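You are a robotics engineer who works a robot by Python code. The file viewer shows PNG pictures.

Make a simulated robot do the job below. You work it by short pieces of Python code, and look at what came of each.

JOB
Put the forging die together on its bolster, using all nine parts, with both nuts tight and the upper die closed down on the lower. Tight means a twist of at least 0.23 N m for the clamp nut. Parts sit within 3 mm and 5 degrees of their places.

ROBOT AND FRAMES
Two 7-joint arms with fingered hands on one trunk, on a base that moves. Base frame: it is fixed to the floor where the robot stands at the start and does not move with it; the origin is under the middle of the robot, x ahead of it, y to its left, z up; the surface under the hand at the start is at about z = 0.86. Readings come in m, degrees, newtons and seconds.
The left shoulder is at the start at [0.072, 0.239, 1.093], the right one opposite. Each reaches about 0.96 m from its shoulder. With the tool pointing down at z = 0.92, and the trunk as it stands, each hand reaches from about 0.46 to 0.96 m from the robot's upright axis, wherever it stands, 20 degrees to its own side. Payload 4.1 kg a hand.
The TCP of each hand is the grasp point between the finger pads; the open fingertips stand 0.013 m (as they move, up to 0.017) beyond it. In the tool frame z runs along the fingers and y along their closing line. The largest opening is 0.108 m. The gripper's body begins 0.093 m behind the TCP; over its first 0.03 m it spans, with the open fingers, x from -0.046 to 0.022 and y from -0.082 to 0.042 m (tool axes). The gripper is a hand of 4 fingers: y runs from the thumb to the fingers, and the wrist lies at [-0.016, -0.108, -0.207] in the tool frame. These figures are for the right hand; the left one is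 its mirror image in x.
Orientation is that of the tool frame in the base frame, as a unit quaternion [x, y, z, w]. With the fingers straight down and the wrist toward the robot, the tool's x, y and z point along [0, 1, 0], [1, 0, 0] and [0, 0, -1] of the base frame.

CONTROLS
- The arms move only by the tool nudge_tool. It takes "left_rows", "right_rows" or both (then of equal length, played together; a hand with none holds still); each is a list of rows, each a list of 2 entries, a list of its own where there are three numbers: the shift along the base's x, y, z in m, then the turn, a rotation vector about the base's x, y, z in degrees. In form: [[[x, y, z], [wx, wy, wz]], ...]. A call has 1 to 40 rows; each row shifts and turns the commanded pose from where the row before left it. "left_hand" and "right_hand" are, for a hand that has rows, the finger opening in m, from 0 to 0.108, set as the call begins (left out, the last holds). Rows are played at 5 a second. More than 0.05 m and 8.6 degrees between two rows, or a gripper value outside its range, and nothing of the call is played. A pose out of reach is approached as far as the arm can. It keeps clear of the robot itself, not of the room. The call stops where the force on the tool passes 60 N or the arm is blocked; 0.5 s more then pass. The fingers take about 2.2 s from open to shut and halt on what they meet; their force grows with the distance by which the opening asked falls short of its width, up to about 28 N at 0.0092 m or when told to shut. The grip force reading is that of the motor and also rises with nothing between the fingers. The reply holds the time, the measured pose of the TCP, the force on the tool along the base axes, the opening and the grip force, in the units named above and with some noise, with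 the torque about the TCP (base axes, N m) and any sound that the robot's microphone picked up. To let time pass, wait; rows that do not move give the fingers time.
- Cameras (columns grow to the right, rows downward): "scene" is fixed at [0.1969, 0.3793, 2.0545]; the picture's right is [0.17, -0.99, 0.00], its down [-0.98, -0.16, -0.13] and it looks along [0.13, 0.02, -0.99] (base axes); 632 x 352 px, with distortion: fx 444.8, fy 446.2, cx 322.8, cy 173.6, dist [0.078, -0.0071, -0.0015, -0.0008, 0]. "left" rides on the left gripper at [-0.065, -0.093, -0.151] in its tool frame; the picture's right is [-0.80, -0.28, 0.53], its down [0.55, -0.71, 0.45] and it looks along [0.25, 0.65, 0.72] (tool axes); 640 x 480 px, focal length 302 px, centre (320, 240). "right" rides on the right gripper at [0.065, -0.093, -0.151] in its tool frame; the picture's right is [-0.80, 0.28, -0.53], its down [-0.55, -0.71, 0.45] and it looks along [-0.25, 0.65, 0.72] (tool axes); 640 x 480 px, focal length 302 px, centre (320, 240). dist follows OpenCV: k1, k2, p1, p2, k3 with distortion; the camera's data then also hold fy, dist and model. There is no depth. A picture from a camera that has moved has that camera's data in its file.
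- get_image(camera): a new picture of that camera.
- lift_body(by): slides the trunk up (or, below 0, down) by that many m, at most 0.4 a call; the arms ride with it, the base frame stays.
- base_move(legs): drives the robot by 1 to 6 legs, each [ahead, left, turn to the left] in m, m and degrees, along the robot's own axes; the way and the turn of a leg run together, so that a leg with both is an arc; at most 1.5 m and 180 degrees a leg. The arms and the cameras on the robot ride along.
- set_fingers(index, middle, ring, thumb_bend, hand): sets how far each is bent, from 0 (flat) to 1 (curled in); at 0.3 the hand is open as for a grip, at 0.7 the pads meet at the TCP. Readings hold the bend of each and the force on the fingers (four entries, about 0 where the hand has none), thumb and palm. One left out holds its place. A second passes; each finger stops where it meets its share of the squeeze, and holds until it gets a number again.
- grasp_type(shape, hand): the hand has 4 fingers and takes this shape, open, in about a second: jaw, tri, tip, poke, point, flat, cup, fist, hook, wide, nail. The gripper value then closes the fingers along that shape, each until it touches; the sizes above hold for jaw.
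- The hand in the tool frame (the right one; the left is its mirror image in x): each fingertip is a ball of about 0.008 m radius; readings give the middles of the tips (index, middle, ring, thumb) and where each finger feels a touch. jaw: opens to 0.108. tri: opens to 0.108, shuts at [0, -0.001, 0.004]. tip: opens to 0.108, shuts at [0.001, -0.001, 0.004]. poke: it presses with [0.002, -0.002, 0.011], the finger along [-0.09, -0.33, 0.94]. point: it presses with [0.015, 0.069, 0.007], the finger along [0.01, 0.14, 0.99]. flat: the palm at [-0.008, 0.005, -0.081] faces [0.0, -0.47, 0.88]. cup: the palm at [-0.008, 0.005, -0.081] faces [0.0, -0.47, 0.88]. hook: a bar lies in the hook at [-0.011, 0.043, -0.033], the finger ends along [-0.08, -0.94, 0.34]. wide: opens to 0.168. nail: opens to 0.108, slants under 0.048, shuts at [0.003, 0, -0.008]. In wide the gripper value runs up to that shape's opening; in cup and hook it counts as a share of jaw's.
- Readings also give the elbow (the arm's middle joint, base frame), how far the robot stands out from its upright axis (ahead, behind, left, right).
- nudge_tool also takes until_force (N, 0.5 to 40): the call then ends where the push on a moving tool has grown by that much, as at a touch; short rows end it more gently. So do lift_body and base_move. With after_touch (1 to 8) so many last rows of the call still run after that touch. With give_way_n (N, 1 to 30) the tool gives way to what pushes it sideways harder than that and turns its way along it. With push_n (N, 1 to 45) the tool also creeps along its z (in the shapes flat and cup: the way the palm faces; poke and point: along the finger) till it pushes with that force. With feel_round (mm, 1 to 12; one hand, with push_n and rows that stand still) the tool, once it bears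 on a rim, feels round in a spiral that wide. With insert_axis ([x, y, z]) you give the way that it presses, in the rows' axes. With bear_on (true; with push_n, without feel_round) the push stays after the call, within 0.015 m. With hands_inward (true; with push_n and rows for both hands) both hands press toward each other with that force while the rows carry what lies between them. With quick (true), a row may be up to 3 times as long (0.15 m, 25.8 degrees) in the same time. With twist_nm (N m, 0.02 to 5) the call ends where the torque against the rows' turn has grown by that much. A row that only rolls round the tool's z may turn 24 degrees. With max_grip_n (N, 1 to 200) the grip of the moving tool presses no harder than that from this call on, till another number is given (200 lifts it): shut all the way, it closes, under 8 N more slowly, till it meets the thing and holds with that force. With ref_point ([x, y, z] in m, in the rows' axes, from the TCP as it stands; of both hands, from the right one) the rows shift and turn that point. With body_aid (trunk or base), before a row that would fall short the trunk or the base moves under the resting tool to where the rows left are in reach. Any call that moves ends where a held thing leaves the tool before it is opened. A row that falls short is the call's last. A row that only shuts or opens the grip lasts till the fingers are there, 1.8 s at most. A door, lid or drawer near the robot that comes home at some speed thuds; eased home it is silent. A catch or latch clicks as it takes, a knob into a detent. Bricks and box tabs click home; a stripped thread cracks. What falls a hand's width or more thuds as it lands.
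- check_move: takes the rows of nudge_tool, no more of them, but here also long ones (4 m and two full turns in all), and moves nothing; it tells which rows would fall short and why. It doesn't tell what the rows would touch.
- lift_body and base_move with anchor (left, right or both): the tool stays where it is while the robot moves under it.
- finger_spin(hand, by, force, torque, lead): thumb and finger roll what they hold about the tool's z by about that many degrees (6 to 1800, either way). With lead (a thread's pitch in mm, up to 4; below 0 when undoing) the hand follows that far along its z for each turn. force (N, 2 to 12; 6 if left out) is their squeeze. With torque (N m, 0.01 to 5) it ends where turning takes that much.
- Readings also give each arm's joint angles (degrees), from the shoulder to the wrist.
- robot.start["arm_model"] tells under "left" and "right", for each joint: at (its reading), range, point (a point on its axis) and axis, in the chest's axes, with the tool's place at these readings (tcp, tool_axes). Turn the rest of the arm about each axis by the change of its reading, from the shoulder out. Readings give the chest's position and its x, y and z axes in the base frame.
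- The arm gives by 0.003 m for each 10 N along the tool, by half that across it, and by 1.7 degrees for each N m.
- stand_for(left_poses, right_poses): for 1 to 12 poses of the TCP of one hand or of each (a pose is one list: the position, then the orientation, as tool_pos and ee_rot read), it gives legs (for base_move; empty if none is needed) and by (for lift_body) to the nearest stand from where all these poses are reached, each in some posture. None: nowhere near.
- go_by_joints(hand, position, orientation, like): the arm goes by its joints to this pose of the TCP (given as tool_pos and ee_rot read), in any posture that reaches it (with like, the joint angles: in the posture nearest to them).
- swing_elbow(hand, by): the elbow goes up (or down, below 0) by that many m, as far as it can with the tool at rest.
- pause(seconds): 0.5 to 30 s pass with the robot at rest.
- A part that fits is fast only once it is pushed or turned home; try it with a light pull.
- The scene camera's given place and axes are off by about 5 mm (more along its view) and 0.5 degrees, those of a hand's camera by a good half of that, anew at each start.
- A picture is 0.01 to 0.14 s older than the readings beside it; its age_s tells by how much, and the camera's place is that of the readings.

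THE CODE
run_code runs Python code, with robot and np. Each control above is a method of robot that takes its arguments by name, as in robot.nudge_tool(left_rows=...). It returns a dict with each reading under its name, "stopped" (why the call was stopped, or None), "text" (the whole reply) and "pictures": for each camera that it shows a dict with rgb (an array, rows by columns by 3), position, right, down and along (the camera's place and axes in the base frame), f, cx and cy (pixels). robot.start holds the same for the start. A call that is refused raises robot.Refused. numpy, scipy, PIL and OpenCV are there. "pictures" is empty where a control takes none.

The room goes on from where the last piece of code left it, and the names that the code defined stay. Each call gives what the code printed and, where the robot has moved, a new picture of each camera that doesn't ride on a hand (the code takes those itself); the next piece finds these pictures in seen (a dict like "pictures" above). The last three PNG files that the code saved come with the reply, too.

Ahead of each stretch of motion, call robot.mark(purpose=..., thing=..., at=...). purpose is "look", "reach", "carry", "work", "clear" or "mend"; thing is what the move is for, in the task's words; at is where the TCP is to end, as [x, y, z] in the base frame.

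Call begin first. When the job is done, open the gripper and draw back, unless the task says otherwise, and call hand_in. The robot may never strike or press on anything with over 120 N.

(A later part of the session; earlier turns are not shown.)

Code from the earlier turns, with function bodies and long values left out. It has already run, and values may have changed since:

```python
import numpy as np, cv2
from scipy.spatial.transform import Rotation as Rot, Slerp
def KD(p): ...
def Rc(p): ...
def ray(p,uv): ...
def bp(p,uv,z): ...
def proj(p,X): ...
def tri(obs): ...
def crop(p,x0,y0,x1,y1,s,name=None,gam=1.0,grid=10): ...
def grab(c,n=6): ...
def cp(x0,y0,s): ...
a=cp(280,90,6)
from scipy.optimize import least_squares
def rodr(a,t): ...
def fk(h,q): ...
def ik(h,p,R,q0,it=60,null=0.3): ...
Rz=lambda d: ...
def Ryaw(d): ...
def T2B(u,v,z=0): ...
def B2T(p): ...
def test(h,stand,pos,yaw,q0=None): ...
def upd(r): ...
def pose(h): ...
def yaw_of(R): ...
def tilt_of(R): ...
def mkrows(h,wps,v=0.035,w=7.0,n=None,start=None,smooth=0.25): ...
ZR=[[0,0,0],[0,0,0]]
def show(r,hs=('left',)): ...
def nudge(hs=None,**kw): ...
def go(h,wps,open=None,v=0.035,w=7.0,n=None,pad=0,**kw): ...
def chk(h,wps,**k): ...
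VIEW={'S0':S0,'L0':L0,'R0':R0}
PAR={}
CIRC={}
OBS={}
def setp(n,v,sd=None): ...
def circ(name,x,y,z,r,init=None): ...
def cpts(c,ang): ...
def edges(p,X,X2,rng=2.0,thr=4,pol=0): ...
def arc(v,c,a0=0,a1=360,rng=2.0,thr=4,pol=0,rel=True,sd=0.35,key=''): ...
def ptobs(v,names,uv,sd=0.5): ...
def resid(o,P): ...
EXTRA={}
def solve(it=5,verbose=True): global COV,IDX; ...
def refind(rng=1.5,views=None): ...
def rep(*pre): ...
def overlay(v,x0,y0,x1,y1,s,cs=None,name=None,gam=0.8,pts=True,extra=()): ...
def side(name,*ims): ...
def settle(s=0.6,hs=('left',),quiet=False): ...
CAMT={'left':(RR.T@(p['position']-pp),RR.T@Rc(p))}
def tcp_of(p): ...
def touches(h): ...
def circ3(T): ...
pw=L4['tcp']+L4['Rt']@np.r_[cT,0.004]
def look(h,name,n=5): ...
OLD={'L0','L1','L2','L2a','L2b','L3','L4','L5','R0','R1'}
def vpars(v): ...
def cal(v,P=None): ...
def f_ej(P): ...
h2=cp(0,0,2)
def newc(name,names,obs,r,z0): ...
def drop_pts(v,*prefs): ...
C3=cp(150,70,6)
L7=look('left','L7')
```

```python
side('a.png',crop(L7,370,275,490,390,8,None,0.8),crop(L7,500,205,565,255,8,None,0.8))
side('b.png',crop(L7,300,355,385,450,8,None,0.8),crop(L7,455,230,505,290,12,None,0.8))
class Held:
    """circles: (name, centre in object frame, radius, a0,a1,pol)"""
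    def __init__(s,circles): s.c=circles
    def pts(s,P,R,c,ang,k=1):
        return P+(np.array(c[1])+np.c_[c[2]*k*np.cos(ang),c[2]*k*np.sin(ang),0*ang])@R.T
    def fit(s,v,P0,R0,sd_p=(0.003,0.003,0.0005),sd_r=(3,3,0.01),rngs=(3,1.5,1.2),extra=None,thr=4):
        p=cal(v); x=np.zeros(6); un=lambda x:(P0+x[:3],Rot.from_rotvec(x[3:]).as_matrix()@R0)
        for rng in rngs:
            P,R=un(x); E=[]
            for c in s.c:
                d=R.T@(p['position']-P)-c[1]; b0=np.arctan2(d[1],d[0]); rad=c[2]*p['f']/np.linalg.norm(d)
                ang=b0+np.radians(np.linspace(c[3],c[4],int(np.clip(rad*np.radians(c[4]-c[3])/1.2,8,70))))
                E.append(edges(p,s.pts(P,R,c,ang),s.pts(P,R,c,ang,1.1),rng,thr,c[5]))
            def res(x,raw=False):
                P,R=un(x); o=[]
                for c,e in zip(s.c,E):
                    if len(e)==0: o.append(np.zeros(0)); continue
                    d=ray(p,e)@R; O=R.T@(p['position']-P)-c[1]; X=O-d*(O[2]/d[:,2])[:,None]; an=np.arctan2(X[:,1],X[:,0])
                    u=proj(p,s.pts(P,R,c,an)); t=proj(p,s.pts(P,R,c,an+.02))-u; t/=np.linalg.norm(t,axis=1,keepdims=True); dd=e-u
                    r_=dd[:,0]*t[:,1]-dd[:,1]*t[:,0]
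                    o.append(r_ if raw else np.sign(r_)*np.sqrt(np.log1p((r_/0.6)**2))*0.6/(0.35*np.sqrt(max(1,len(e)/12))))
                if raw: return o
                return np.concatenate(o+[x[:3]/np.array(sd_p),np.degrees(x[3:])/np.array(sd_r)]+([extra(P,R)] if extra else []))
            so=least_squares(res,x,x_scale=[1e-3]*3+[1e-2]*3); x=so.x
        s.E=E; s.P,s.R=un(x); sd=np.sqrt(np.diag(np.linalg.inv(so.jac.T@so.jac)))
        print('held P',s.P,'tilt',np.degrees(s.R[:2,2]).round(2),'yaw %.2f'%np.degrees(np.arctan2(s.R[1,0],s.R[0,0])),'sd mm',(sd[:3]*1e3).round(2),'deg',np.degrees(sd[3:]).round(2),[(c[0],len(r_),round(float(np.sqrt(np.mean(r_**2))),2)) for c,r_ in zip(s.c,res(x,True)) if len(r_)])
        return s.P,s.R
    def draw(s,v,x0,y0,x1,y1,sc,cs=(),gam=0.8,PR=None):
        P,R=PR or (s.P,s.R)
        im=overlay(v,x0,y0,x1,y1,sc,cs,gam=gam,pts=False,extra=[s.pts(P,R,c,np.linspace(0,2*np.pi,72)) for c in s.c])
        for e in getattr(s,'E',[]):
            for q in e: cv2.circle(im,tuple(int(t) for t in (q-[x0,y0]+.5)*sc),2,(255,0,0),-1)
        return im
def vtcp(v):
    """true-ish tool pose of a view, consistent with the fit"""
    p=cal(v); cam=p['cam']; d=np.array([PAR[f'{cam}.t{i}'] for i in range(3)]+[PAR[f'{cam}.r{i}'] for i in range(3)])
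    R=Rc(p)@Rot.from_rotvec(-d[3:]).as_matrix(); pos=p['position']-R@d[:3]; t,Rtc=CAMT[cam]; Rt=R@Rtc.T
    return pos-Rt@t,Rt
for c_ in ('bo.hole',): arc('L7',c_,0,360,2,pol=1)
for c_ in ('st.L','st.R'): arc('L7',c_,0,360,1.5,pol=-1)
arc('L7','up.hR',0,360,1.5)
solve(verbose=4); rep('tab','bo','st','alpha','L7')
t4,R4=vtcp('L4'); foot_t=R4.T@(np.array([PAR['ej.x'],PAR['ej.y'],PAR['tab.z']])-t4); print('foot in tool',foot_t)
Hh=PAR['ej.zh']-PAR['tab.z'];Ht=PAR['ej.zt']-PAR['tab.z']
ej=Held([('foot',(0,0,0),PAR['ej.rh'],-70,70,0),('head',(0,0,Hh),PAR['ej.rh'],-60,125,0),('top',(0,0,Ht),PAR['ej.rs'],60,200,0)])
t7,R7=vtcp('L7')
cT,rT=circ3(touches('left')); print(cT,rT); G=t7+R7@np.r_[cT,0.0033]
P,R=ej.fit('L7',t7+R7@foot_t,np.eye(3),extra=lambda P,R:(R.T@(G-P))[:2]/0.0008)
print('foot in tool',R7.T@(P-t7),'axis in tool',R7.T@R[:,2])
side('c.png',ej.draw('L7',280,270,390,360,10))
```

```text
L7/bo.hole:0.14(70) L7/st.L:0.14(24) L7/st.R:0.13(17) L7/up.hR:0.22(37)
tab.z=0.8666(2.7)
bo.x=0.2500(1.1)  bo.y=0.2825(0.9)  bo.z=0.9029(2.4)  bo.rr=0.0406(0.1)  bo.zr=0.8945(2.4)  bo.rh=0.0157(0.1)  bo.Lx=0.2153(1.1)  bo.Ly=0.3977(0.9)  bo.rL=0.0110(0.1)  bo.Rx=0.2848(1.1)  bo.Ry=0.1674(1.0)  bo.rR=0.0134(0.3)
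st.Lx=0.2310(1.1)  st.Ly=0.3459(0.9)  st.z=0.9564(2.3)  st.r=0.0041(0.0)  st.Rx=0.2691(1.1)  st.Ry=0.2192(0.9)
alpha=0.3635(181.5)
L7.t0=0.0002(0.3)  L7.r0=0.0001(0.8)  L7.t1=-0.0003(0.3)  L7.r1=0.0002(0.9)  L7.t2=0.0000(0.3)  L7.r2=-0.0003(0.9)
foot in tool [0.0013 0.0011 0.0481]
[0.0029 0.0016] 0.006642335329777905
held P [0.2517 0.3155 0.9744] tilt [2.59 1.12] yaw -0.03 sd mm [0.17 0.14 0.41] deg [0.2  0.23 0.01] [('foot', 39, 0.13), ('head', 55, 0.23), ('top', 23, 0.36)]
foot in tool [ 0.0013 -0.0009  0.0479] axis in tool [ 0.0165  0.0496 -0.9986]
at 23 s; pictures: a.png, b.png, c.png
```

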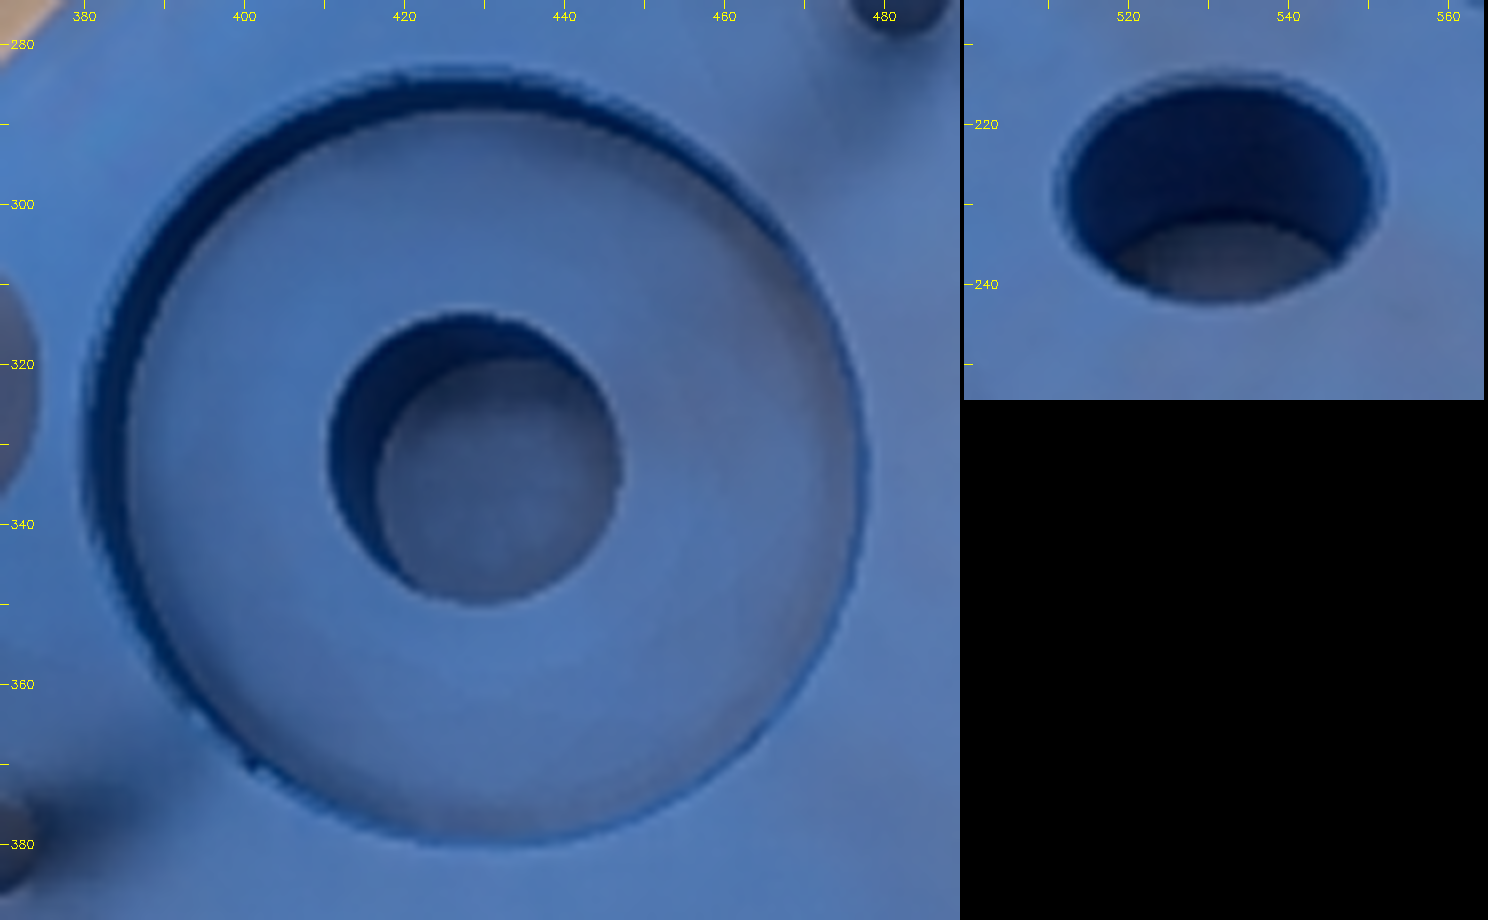

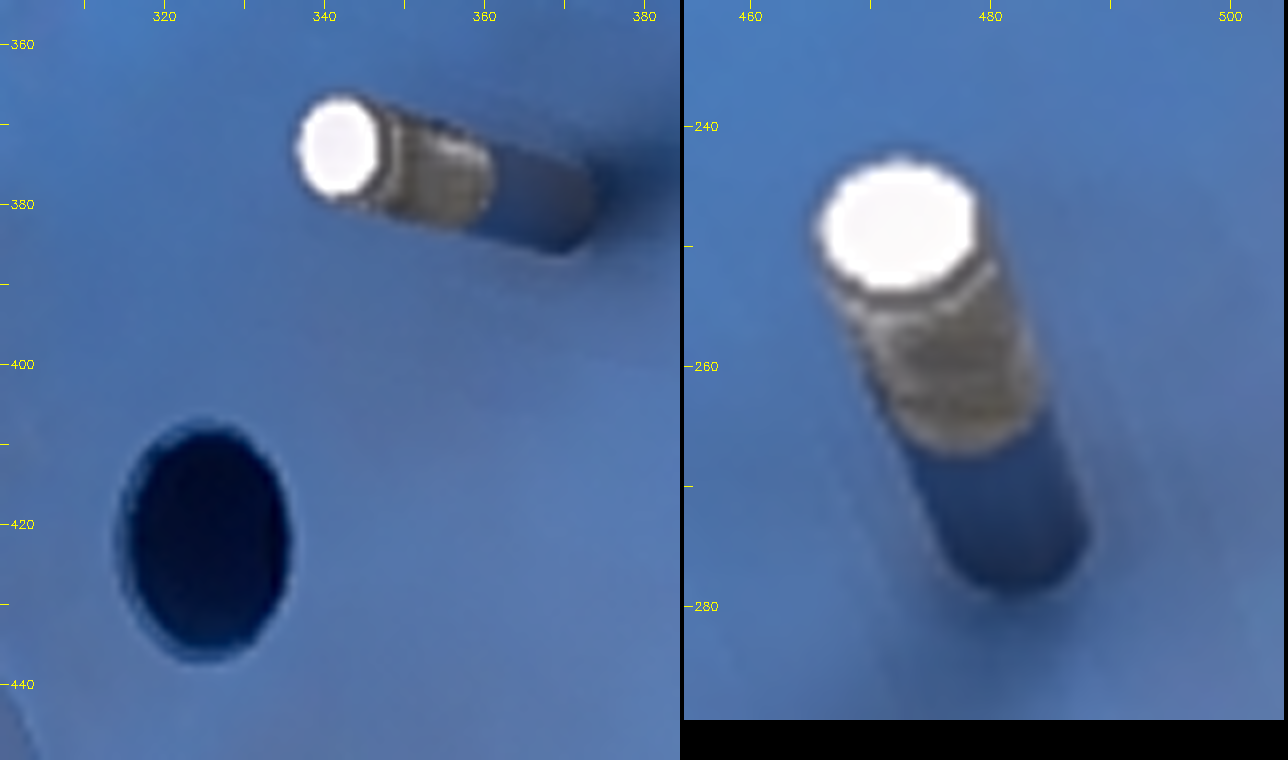

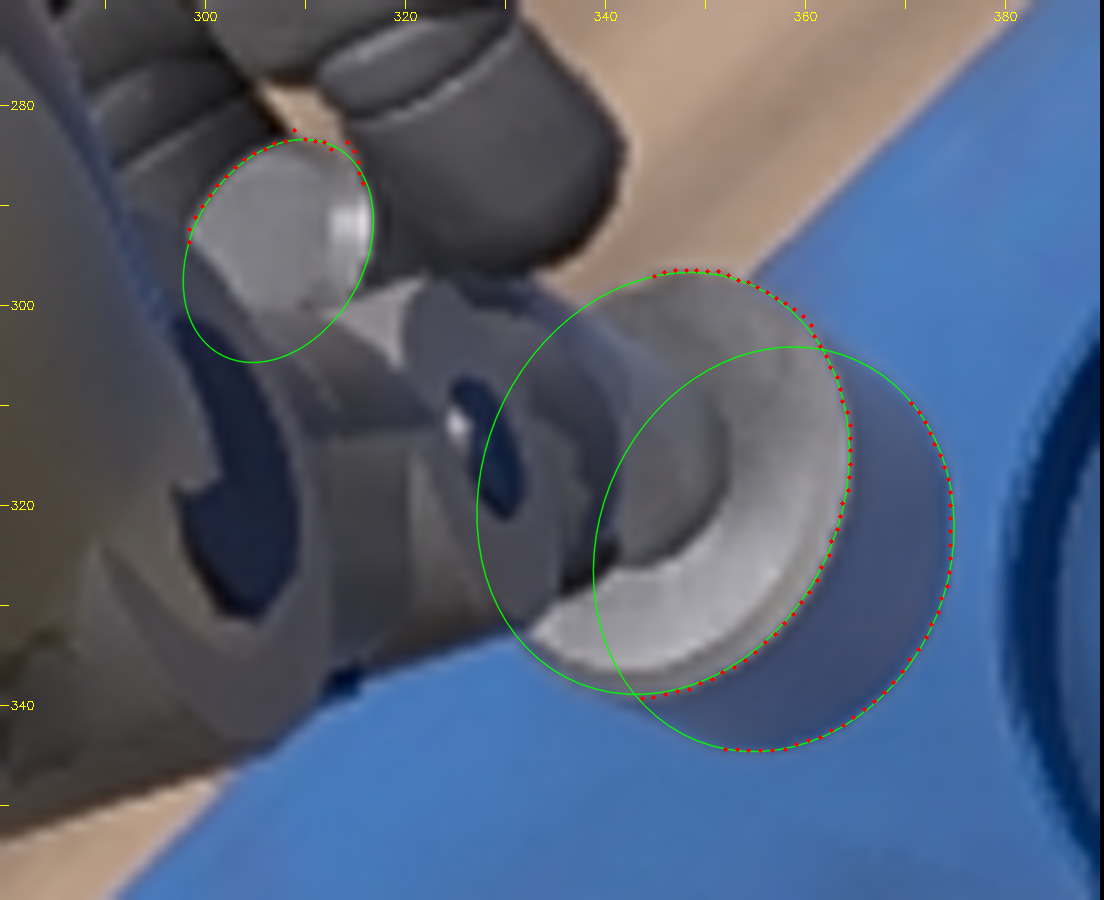

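```python
setp('bo.c',0.0012,0.0006)
circ('bo.reci','bo.x','bo.y','bo.zc','bo.rri',(0,0,PAR['bo.z']-0.0012,0.0398))
circ('bo.recf','bo.x','bo.y','bo.zr','bo.rri')
circ('bo.pLi','bo.Lx','bo.Ly','bo.zc','bo.rLi',(0,0,0,0.0102)); circ('bo.pRi','bo.Rx','bo.Ry','bo.zc','bo.rRi',(0,0,0,0.0127))
circ('bo.hf','bo.x','bo.y','bo.zh','bo.rh',(0,0,PAR['bo.zr']-0.0165,0))
EXTRA['cham']=(lambda P:np.array([P['bo.z']-P['bo.zc'],P['bo.rr']-P['bo.rri'],P['bo.rL']-P['bo.rLi'],P['bo.rR']-P['bo.rRi']])/0.0002-P['bo.c']/0.0002,['bo.z','bo.zc','bo.rr','bo.rri','bo.rL','bo.rLi','bo.rR','bo.rRi','bo.c'])
PAR['bo.rr']=0.041;PAR['bo.rL']=0.0114;PAR['bo.rR']=0.0139
def bol_arcs(v,parts='rec L R hole st',rng=1.2):
    if 'rec' in parts: arc(v,'bo.rec',-70,70,rng,3,pol=1); arc(v,'bo.reci',130,230,rng,pol=1); arc(v,'bo.recf',120,240,rng*1.5,pol=-1)
    if 'L' in parts: arc(v,'bo.pLi',90,270,rng*1.3,pol=1); arc(v,'bo.pL',-50,50,rng*1.3,pol=1)
    if 'R' in parts: arc(v,'bo.pRi',90,270,rng*1.3,pol=1); arc(v,'bo.pR',-50,50,rng*1.3,pol=1)
    if 'hole' in parts: arc(v,'bo.hole',0,360,rng,pol=1); arc(v,'bo.hf',130,230,rng*2,pol=-1)
    if 'st' in parts: arc(v,'st.L',0,360,rng,pol=-1); arc(v,'st.R',0,360,rng,pol=-1)
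for v in ('L6','L7'): bol_arcs(v)
for k in [('S0','bo.rec',''),('S0','bo.pL',''),('S0','bo.pR','')]: OBS[k]['sd']*=2
solve(verbose=False);refind(1.2,['L6','L7']);solve(verbose=22); rep('tab','bo','st','alpha','left')
t7,R7=vtcp('L7'); P,R=ej.fit('L7',t7+R7@foot_t,np.eye(3),extra=lambda P,R:(R.T@(G-P))[:2]/0.0008)
def align(v):  # rotation taking v to +z
    a=np.cross(v,[0,0,1.]); s=np.linalg.norm(a); return Rot.from_rotvec(a/max(s,1e-12)*np.arcsin(s)).as_matrix()
def place_target(h,v,P,R,goal,dyaw=0,level=True):
    """reading-frame pose that brings the held thing (P,R as seen in view v) to goal"""
    t,Rt=vtcp(v); dR=Rz(dyaw)@(align(R[:,2]) if level else np.eye(3)); tn=np.array(goal)-dR@(P-t); p,Rr=VIEW[v]['rd'],VIEW[v]['rdR']
    return p+(tn-t),dR@Rr
goal=np.array([PAR['bo.x'],PAR['bo.y'],PAR['bo.zr']+0.006])
tp,tR=place_target('left','L7',P,R,goal); print(tp)
Pt=R7.T@(P-t7);Rt_=R7.T@R
r=go('left',[(tp+[0,0,0.03],tR),(tp,tR)],v=0.02,pad=2)
L8=look('left','L8'); t8,R8=vtcp('L8')
P,R=ej.fit('L8',t8+R8@Pt,R8@Rt_)
side('a.png',ej.draw('L8',280,250,440,400,8,['bo.rec','bo.hole','st.L','st.R']))
overlay('L8',200,100,640,480,3,name='b.png')
```

```text
S3/pS.x:0.27(1) S3/pB.x:0.09(1) S3/pS.x:0.04(1) L6/pB.x:0.56(1) L6/pS.x:0.22(1) L7/bo.hole:0.16(70) L7/st.L:0.16(26) L7/st.R:0.13(26) L7/up.hR:0.21(37) L6/bo.reci:0.20(47) L6/bo.recf:0.14(57) L6/bo.pLi:0.44(20) L6/bo.hf:0.15(17) L7/bo.rec:0.18(70) L7/bo.reci:0.14(53) L7/bo.recf:0.14(70) L7/bo.pLi:0.17(24) L7/bo.pL:0.17(14) L7/bo.pRi:0.14(33) L7/bo.pR:0.18(18) L7/bo.hf:0.13(22)
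tab.z=0.8666(2.7)
bo.x=0.2499(1.1)  bo.y=0.2826(0.9)  bo.z=0.9072(2.4)  bo.rr=0.0408(0.1)  bo.zr=0.8953(2.4)  bo.rh=0.0157(0.1)  bo.Lx=0.2154(1.1)  bo.Ly=0.3975(0.9)  bo.rL=0.0113(0.1)  bo.Rx=0.2846(1.1)  bo.Ry=0.1676(1.0)  bo.rR=0.0137(0.2)  bo.c=0.0011(0.2)  bo.zc=0.9059(2.3)  bo.rri=0.0396(0.1)  bo.rLi=0.0103(0.1)  bo.rRi=0.0127(0.1)  bo.zh=0.8756(2.4)
st.Lx=0.2309(1.1)  st.Ly=0.3458(0.9)  st.z=0.9565(2.3)  st.r=0.0041(0.0)  st.Rx=0.2690(1.1)  st.Ry=0.2193(0.9)
alpha=0.3888(179.4)
left.t0=-0.0013(1.4)  left.r0=-0.0029(1.4)  left.t1=0.0004(1.2)  left.r1=0.0054(1.4)  left.t2=0.0011(1.7)  left.r2=-0.0017(1.4)
held P [0.2517 0.3155 0.9743] tilt [2.44 1.06] yaw -0.02 sd mm [0.17 0.14 0.41] deg [0.2  0.23 0.01] [('foot', 39, 0.13), ('head', 55, 0.2), ('top', 23, 0.34)]
[0.2496 0.2813 0.9487]
t 25.6 stopped: None
left pos [0.2476, 0.2784, 0.9468] yaw 1.92 tilt [2.57 1.02] F [0.3, 0.6, -0.5] M [0.01, 0.0, -0.01] open 0.0052 grip 12.3
   ff [5.3, 10.3, 0.1, 0.0, 8.9, 0.0] tips [[-0.0077, 0.0073, 0.004], [0.0114, 0.0106, 0.0043], [0.0271, 0.0033, -0.0007], [-0.0012, -0.0112, 0.0019]] 
   q [34.0, 35.8, -74.4, 123.4, 1.8, -86.6, 80.0] elbow [-0.0115, 0.5952, 1.1162]
  | left_touch: [[-0.003, 0.0052, 0.0036], [0.0088, 0.0062, 0.003], -, [0.0012, -0.0054, 0.0033]]
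  | left joints allow a turn about the tool's z of: [90.0, -40.0]
L8 tcp [0.2478 0.2789 0.9468] vs reading (mm) [ 0.2  0.5 -0. ] deg [0.07 0.02 0.15] sd 0.0
held P [0.2473 0.2804 0.899 ] tilt [2.15 0.62] yaw 0.03 sd mm [0.19 0.16 0.44] deg [0.23 0.28 0.01] [('foot', 35, 0.43), ('head', 55, 0.2), ('top', 23, 0.38)]
at 26 s; pictures: scene, a.png, b.png
```

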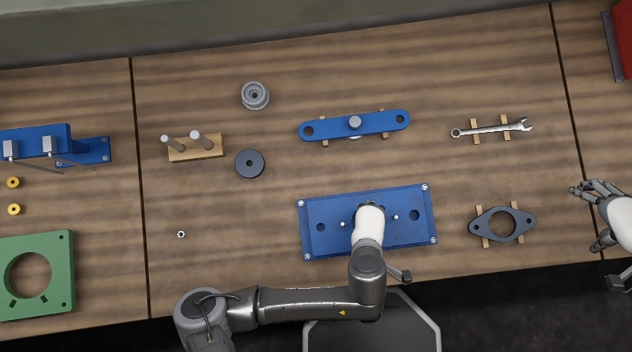

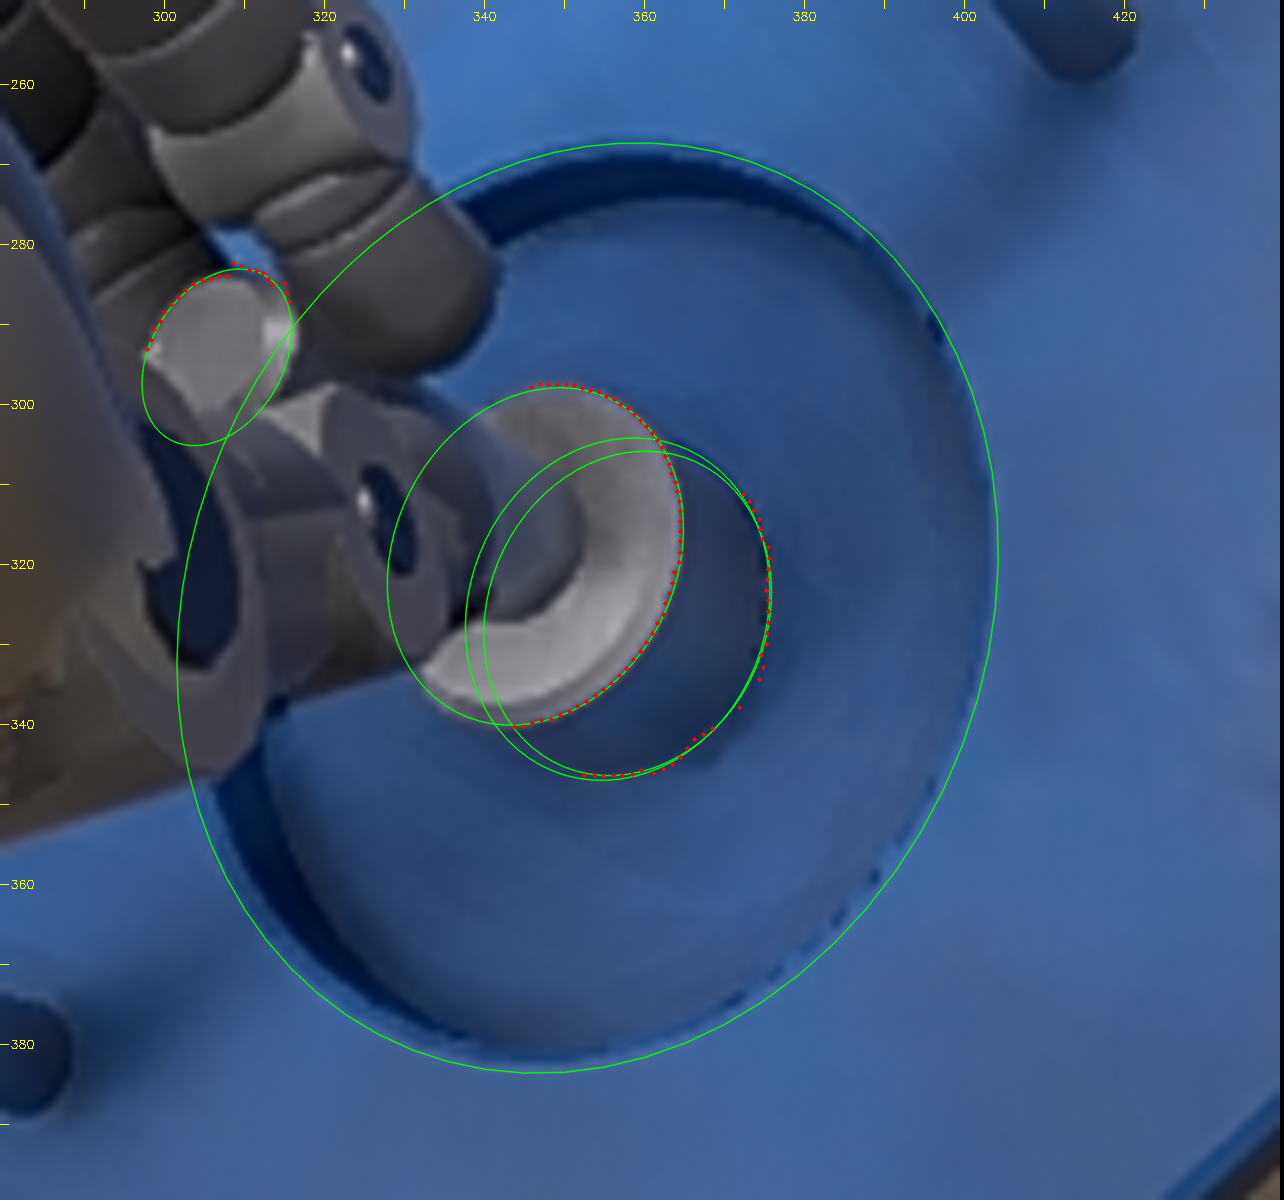

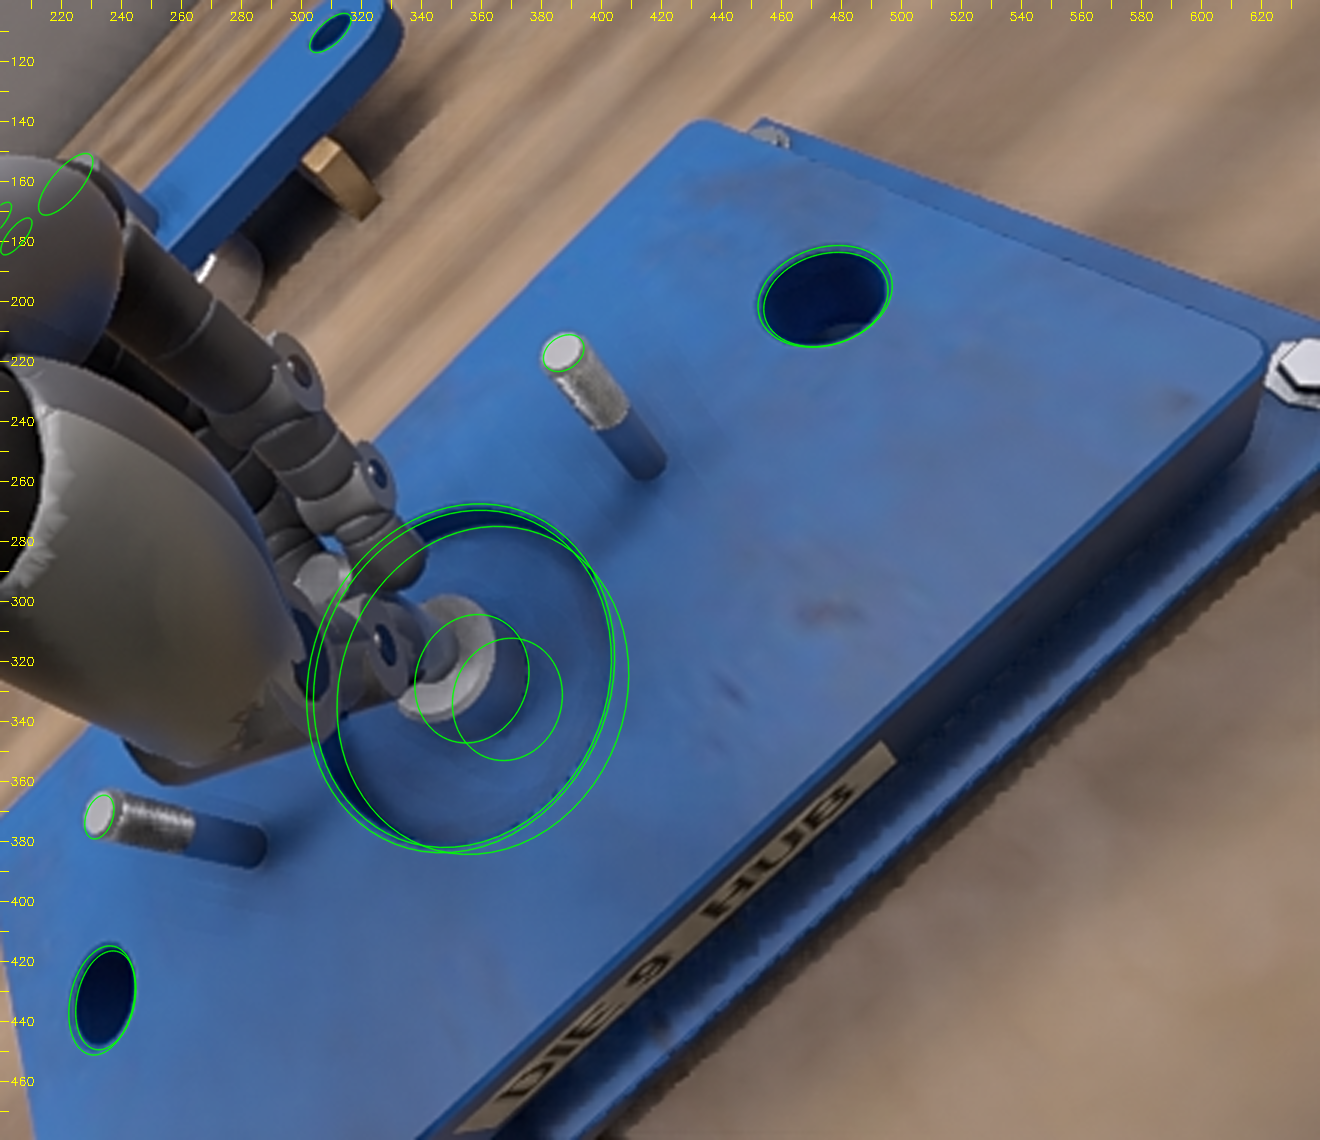

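```python
bol_arcs('L8','L R st'); arc('L8','bo.rec',-60,80,1.5,3,pol=1); arc('L8','bo.reci',100,140,1.5,pol=1); arc('L8','bo.recf',100,140,1.5,pol=-1); arc('L8','bo.recf',230,265,2,pol=-1,key='b'); arc('L8','up.hR',0,360,1.5)
solve(verbose=False);refind(1.2,['L8']);solve(verbose=12); rep('tab','bo','st','alpha','left','L8','L7')
for v in ('L4','L5','L6','L7','L8'):
    t,Rt=vtcp(v); P,R=ej.fit(v,t+Rt@(Pt if v!='L4' else foot_t),Rt@Rt_ if v!='L4' else np.eye(3)); print(v,'in tool',Rt.T@(P-t),np.degrees((Rt.T@R[:,2])[:2]))
print('offset to pocket',np.array([PAR['bo.x'],PAR['bo.y'],PAR['bo.zr']])-P)
side('a.png',ej.draw('L8',280,250,440,400,8,['bo.rec','bo.hole','st.L','st.R'],gam=0.6))
```

```text
L7/bo.hf:0.13(22) L8/bo.pLi:0.15(29) L8/bo.pL:0.17(18) L8/bo.pRi:0.11(43) L8/bo.pR:0.20(25) L8/st.L:0.13(31) L8/st.R:0.17(36) L8/bo.rec:0.25(68) L8/bo.reci:0.22(31) L8/bo.recf:0.11(29) L8/bo.recf:0.13(26) L8/up.hR:0.38(40)
tab.z=0.8672(2.6)
bo.x=0.2505(1.0)  bo.y=0.2827(0.9)  bo.z=0.9074(2.2)  bo.rr=0.0408(0.1)  bo.zr=0.8955(2.2)  bo.rh=0.0157(0.1)  bo.Lx=0.2159(1.0)  bo.Ly=0.3976(0.9)  bo.rL=0.0113(0.1)  bo.Rx=0.2852(1.0)  bo.Ry=0.1677(0.9)  bo.rR=0.0136(0.1)  bo.c=0.0011(0.1)  bo.zc=0.9061(2.2)  bo.rri=0.0396(0.1)  bo.rLi=0.0103(0.1)  bo.rRi=0.0127(0.1)  bo.zh=0.8759(2.3)
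st.Lx=0.2314(1.0)  st.Ly=0.3458(0.9)  st.z=0.9569(2.2)  st.r=0.0041(0.0)  st.Rx=0.2695(1.0)  st.Ry=0.2195(0.9)
alpha=0.5436(140.1)
left.t0=-0.0014(1.4)  left.r0=-0.0031(1.3)  left.t1=0.0002(1.2)  left.r1=0.0048(1.2)  left.t2=0.0009(1.7)  left.r2=-0.0022(1.3)
L8.t0=0.0000(0.3)  L8.r0=0.0002(0.7)  L8.t1=0.0002(0.3)  L8.r1=-0.0003(0.8)  L8.t2=-0.0003(0.3)  L8.r2=-0.0005(0.7)
L7.t0=0.0001(0.3)  L7.r0=0.0001(0.7)  L7.t1=-0.0004(0.3)  L7.r1=0.0004(0.8)  L7.t2=0.0002(0.3)  L7.r2=-0.0004(0.7)
held P [0.683  0.4908 0.8667] tilt [0.14 0.06] yaw -0.00 sd mm [0.17 0.17 0.46] deg [0.22 0.21 0.01] [('foot', 22, 0.2), ('head', 55, 0.24), ('top', 19, 0.44)]
L4 in tool [0.0012 0.001  0.048 ] [0.1322 0.0665]
held P [0.5407 0.2003 1.0507] tilt [4.03 0.77] yaw -9.93 sd mm [0.18 0.13 0.44] deg [0.18 0.27 0.01] [('foot', 39, 0.14), ('head', 52, 0.22), ('top', 21, 0.34)]
L5 in tool [ 0.0008 -0.0018  0.0478] [1.2552 3.8754]
held P [0.2657 0.4217 1.05  ] tilt [2.26 1.44] yaw -0.18 sd mm [0.18 0.14 0.45] deg [0.21 0.24 0.01] [('foot', 39, 0.15), ('head', 55, 0.26), ('top', 22, 0.4)]
L6 in tool [ 0.0011 -0.0008  0.0476] [1.1384 2.6608]
held P [0.2523 0.3156 0.9745] tilt [2.45 1.04] yaw -0.04 sd mm [0.18 0.14 0.45] deg [0.21 0.24 0.01] [('foot', 39, 0.13), ('head', 55, 0.2), ('top', 23, 0.34)]
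L7 in tool [ 0.0013 -0.0009  0.0476] [0.8603 2.6984]
held P [0.2471 0.2805 0.8992] tilt [2.27 0.61] yaw 0.05 sd mm [0.19 0.16 0.44] deg [0.23 0.28 0.01] [('foot', 36, 0.43), ('head', 55, 0.22), ('top', 22, 0.42)]
L8 in tool [ 0.001  -0.0024  0.0477] [1.5224 4.9041]
offset to pocket [ 0.0033  0.0022 -0.0037]
at 26 s; pictures: a.png
```

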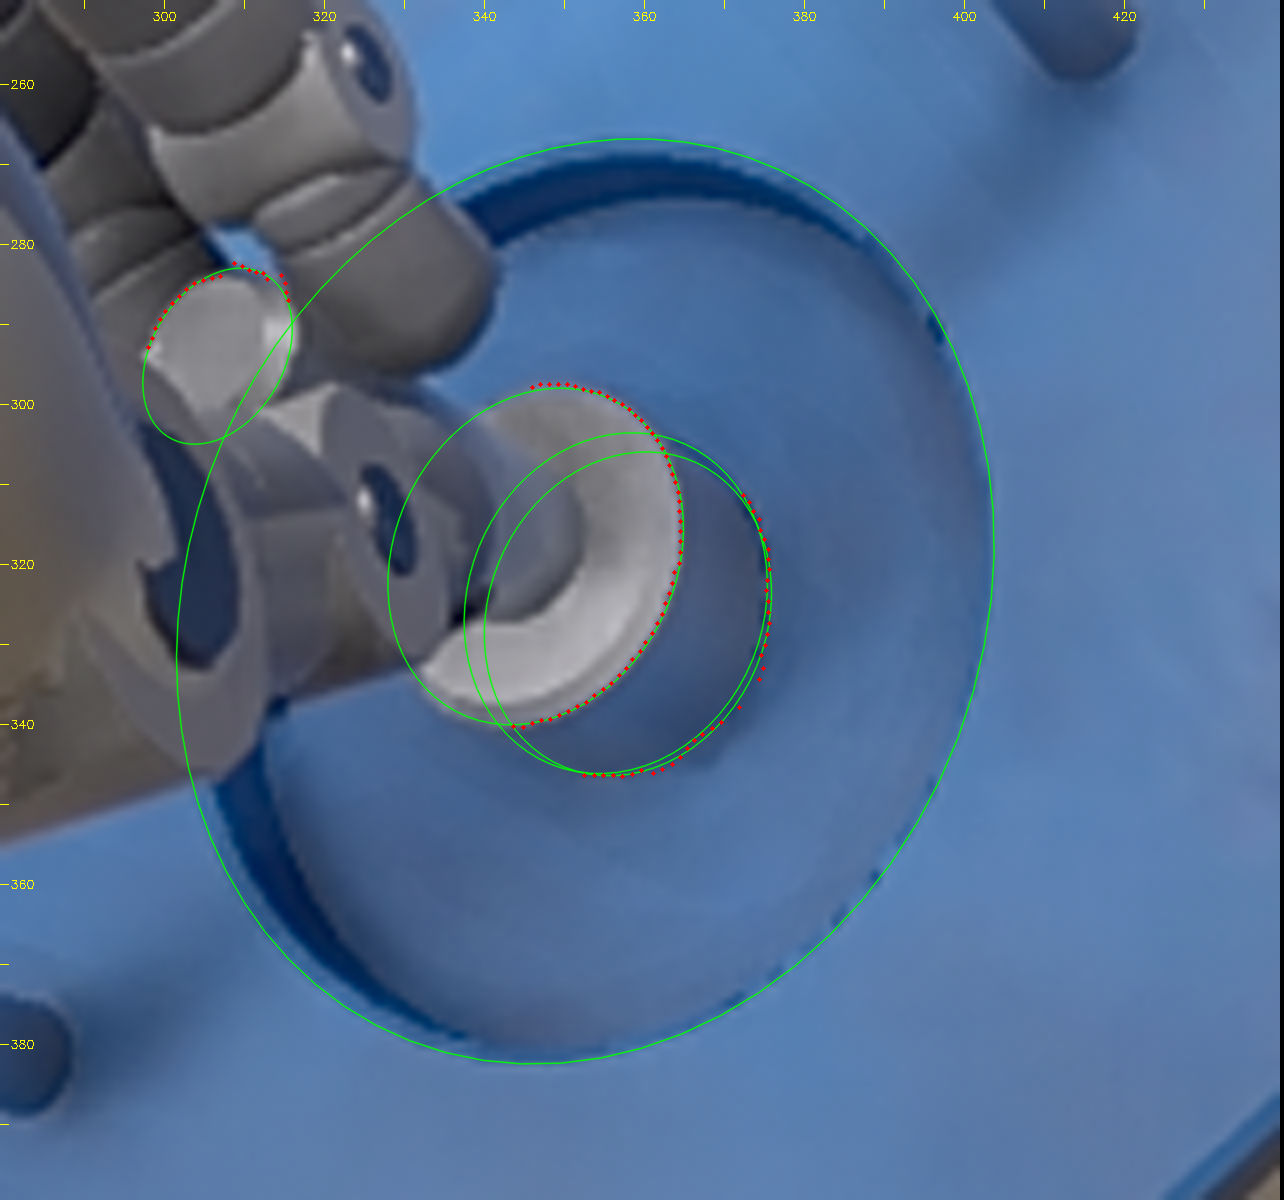

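```python
def step(h,d,rot=(0,0,0),n=2,pad=2,**kw):
    kw[h+'_rows']=[[(np.array(d)/n).tolist(),(np.array(rot)/n).tolist()]]*n+[ZR]*pad
    return nudge(**kw)
Pt=R8.T@(P-vtcp('L8')[0]);Rt_=R8.T@R
r=step('left',[0.0033,0.0022,-0.001],pad=1)
L9=look('left','L9')
def bol_near(v,rng=1.5):
    bol_arcs(v,'L R st',rng); arc(v,'bo.rec',-60,80,rng,3,pol=1); arc(v,'bo.reci',100,140,rng,pol=1); arc(v,'bo.recf',100,140,rng,pol=-1); arc(v,'bo.recf',230,265,rng,pol=-1,key='b')
bol_near('L9'); solve(3,verbose=False);refind(1.2,['L9']);solve(2,verbose=10)
t,Rt=vtcp('L9'); P,R=ej.fit('L9',t+Rt@Pt,Rt@Rt_)
print('offset to pocket',np.array([PAR['bo.x'],PAR['bo.y'],PAR['bo.zr']])-P)
side('a.png',ej.draw('L9',280,250,440,400,7,['bo.rec','bo.hole','st.L','st.R'],gam=0.6))
```

```text
t 26.7 stopped: None
left pos [0.2512, 0.2805, 0.9454] yaw 1.92 tilt [2.57 1.02] F [0.0, -0.8, -1.2] M [-0.02, 0.01, 0.03] open 0.0052 grip 11.8
   ff [5.2, 10.3, 0.1, 0.1, 9.1, 0.0] tips [[-0.0077, 0.0073, 0.004], [0.0114, 0.0106, 0.0043], [0.0271, 0.0033, -0.0007], [-0.0012, -0.0112, 0.0019]] 
   q [34.1, 35.9, -74.1, 122.9, 2.2, -86.1, 79.8] elbow [-0.0112, 0.5975, 1.1175]
  | left_touch: [[-0.0028, 0.0046, 0.0038], [0.0082, 0.0055, 0.0042], -, [0.0012, -0.0049, 0.0021]]
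  | left joints allow a turn about the tool's z of: [90.0, -40.0]
L9 tcp [0.2505 0.2794 0.9447] vs reading (mm) [-0.7 -1.1 -0.7] deg [ 0.07 -0.05  0.1 ] sd 0.0
L9/bo.pLi:0.12(29) L9/bo.pL:0.19(18) L9/bo.pRi:0.09(43) L9/bo.pR:0.19(26) L9/st.L:0.13(31) L9/st.R:0.17(36) L9/bo.rec:0.24(69) L9/bo.reci:0.16(31) L9/bo.recf:0.15(30) L9/bo.recf:0.15(26)
held P [0.2506 0.2824 0.8984] tilt [2.37 0.01] yaw 0.06 sd mm [0.18 0.15 0.44] deg [0.21 0.27 0.01] [('foot', 39, 0.13), ('head', 55, 0.23), ('top', 22, 0.37)]
offset to pocket [ 0.0002  0.0003 -0.0038]
at 27 s; pictures: scene, a.png
```

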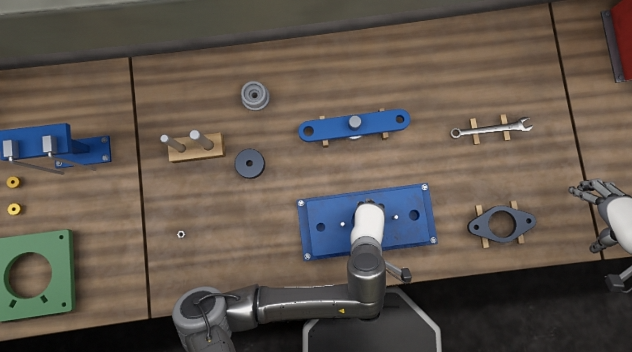

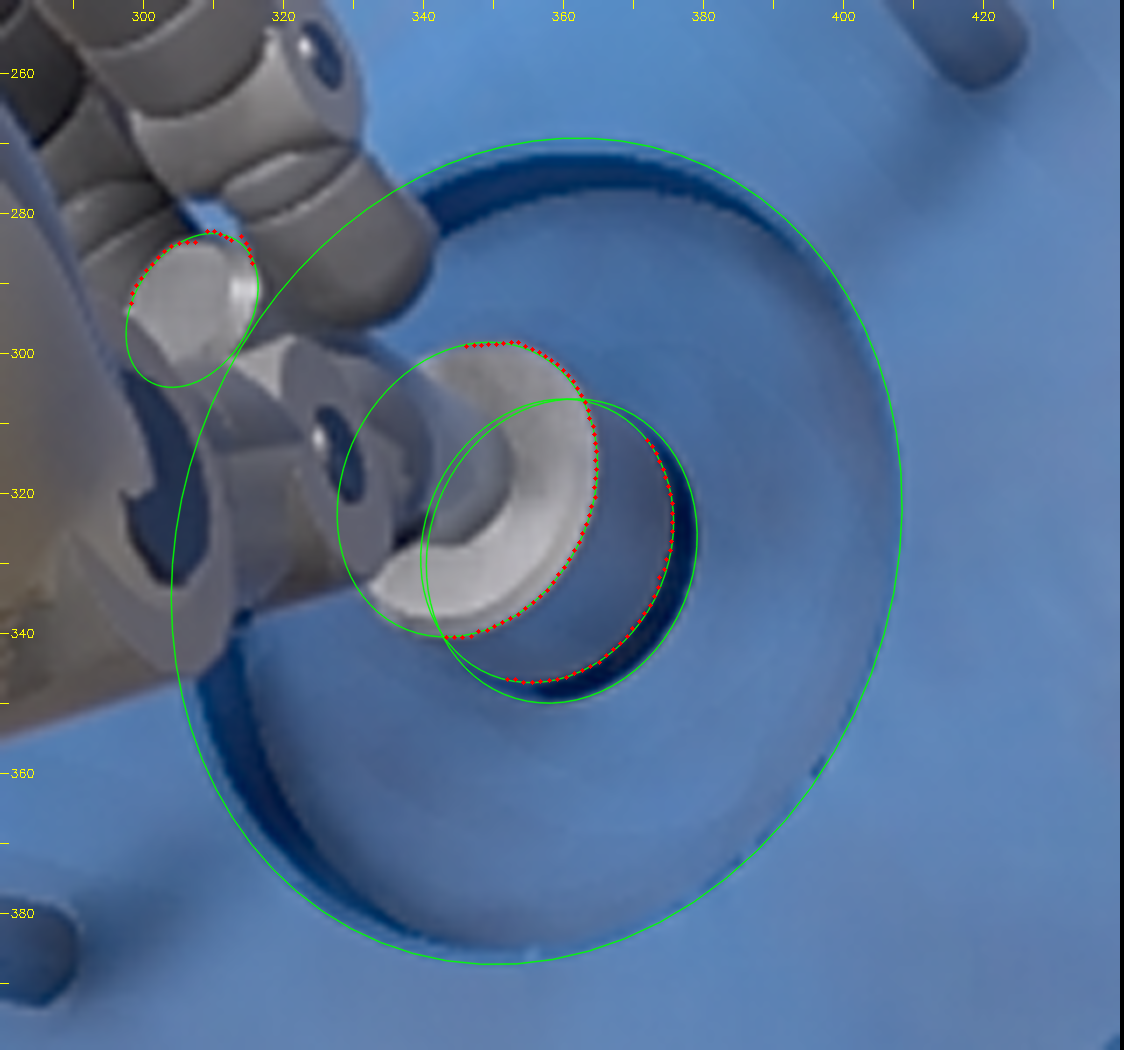

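```python
rows=[[[0,0,-0.003],[0,0,0]]]*2+[[[-0.0003,0,-0.0035],[0,0,0]]]*5+[[[0,0,-0.0015],[0,0,0]]]*3
r=nudge(left_rows=rows,until_force=2.5)
L10=look('left','L10'); t,Rt=vtcp('L10')
ej.c=ej.c[1:]; P,R=ej.fit('L10',t+Rt@Pt,Rt@Rt_)
print('offset to pocket floor',np.array([PAR['bo.x'],PAR['bo.y'],PAR['bo.zh']])-P)
side('a.png',ej.draw('L10',280,250,440,400,7,['bo.rec','bo.hole','st.L','st.R'],gam=0.6))
```

```text
t 28.7 stopped: stopped in row 8 (left hand): the force on the tool changed by as much as was asked; the commanded pose now lies on the row's line, as far along as the tool got
left pos [0.2514, 0.2804, 0.9275] yaw 1.92 tilt [2.57 1.02] F [-1.5, -0.3, 0.0] M [-0.06, 0.0, 0.01] open 0.0063 grip 11.8
   ff [5.3, 10.4, 0.0, 0.0, 10.7, 0.0] tips [[-0.0084, 0.0059, 0.0032], [0.0114, 0.0106, 0.0043], [0.0271, 0.0033, -0.0007], [-0.0012, -0.0112, 0.0019]] 
   q [33.2, 35.6, -75.3, 120.2, 0.7, -83.5, 80.5] elbow [-0.0154, 0.5928, 1.1109]
  | left_touch: [[-0.0037, 0.0048, 0.0034], [0.0082, 0.0061, 0.0037], -, [0.001, -0.0048, 0.0023]]
  | left joints allow a turn about the tool's z of: [90.0, -60.0]
  | stopped in row 8 (left hand): the force on the tool changed by as much as was asked; the commanded pose now lies on the row's line, as far along as the tool got
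L10 tcp [0.2524 0.2806 0.9259] vs reading (mm) [ 1.   0.2 -1.6] deg [0.04 0.02 0.14] sd 0.0
held P [0.2492 0.2823 0.8792] tilt [5.28 0.99] yaw 0.02 sd mm [0.23 0.2  0.45] deg [0.31 0.38 0.01] [('head', 52, 0.29), ('top', 23, 0.19)]
offset to pocket floor [ 0.0017  0.0004 -0.0042]
at 29 s; pictures: scene, a.png
```

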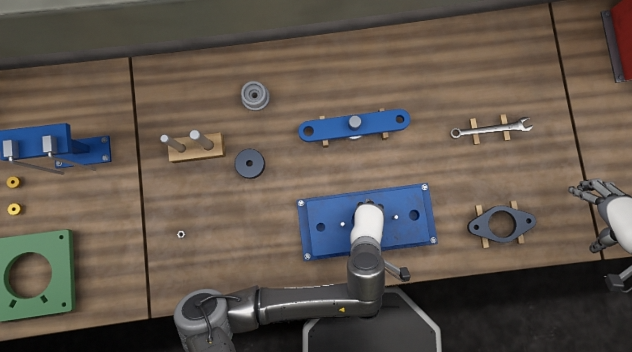

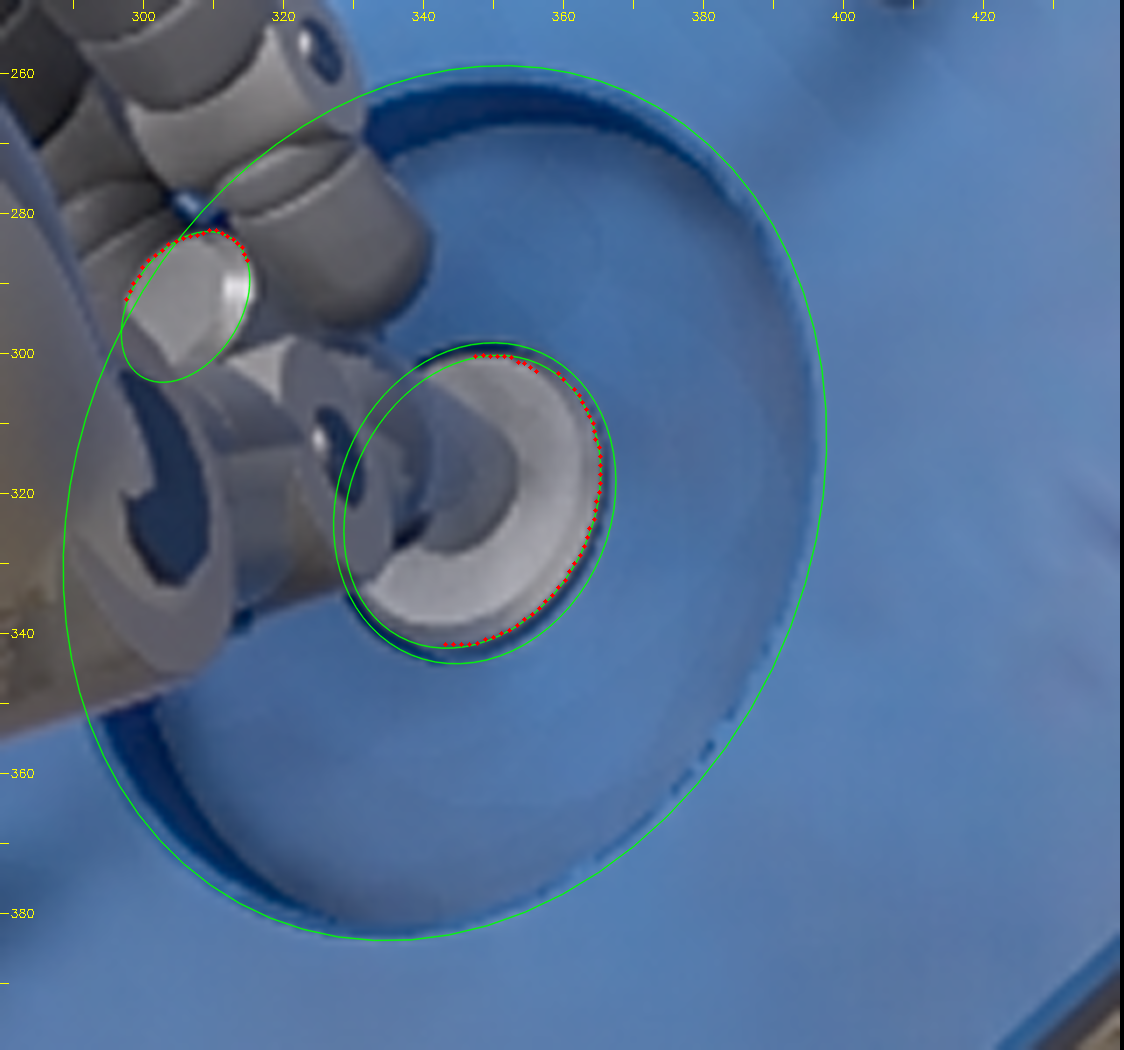

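```python
rows=[[[-0.0017,-0.0003,-0.0005],[0,0,0]]]*2+[[[0,0,-0.0015],[0,0,0]]]*4
r=nudge(left_rows=rows,until_force=3)
L11=look('left','L11'); t,Rt=vtcp('L11')
P,R=ej.fit('L11',t+Rt@Pt,Rt@Rt_)
print('offset to pocket floor',np.array([PAR['bo.x'],PAR['bo.y'],PAR['bo.zh']])-P)
side('a.png',ej.draw('L11',280,250,440,400,7,['bo.rec','bo.hole','st.L','st.R'],gam=0.6))
```

```text
t 30.2 stopped: stopped in row 5 (left hand): the force on the tool changed by as much as was asked; the commanded pose now lies on the row's line, as far along as the tool got
left pos [0.2483, 0.278, 0.9261] yaw 1.92 tilt [2.57 1.02] F [-0.5, 0.2, 0.5] M [0.0, -0.01, 0.03] open 0.0055 grip 12.1
   ff [3.0, 10.0, 0.1, 0.1, 10.1, 0.0] tips [[-0.009, 0.0065, 0.0032], [0.0114, 0.0106, 0.0043], [0.0271, 0.0033, -0.0007], [-0.0012, -0.0112, 0.0019]] 
   q [32.8, 35.5, -75.4, 120.5, 0.1, -83.8, 80.5] elbow [-0.0162, 0.5942, 1.1077]
  | left_touch: [[-0.0039, 0.0044, 0.0025], [0.0078, 0.006, 0.0039], -, [0.001, -0.0056, 0.0033]]
  | left joints allow a turn about the tool's z of: [100.0, -60.0]
  | stopped in row 5 (left hand): the force on the tool changed by as much as was asked; the commanded pose now lies on the row's line, as far along as the tool got
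L11 tcp [0.2473 0.2789 0.9266] vs reading (mm) [-1.   0.9  0.5] deg [ 0.07 -0.07  0.2 ] sd 0.0
held P [0.2496 0.2816 0.8785] tilt [ 0.36 -0.96] yaw 0.13 sd mm [0.25 0.21 0.46] deg [0.29 0.34 0.01] [('head', 54, 0.32), ('top', 22, 0.35)]
offset to pocket floor [ 0.0012  0.0012 -0.0036]
at 30 s; pictures: scene, a.png
```

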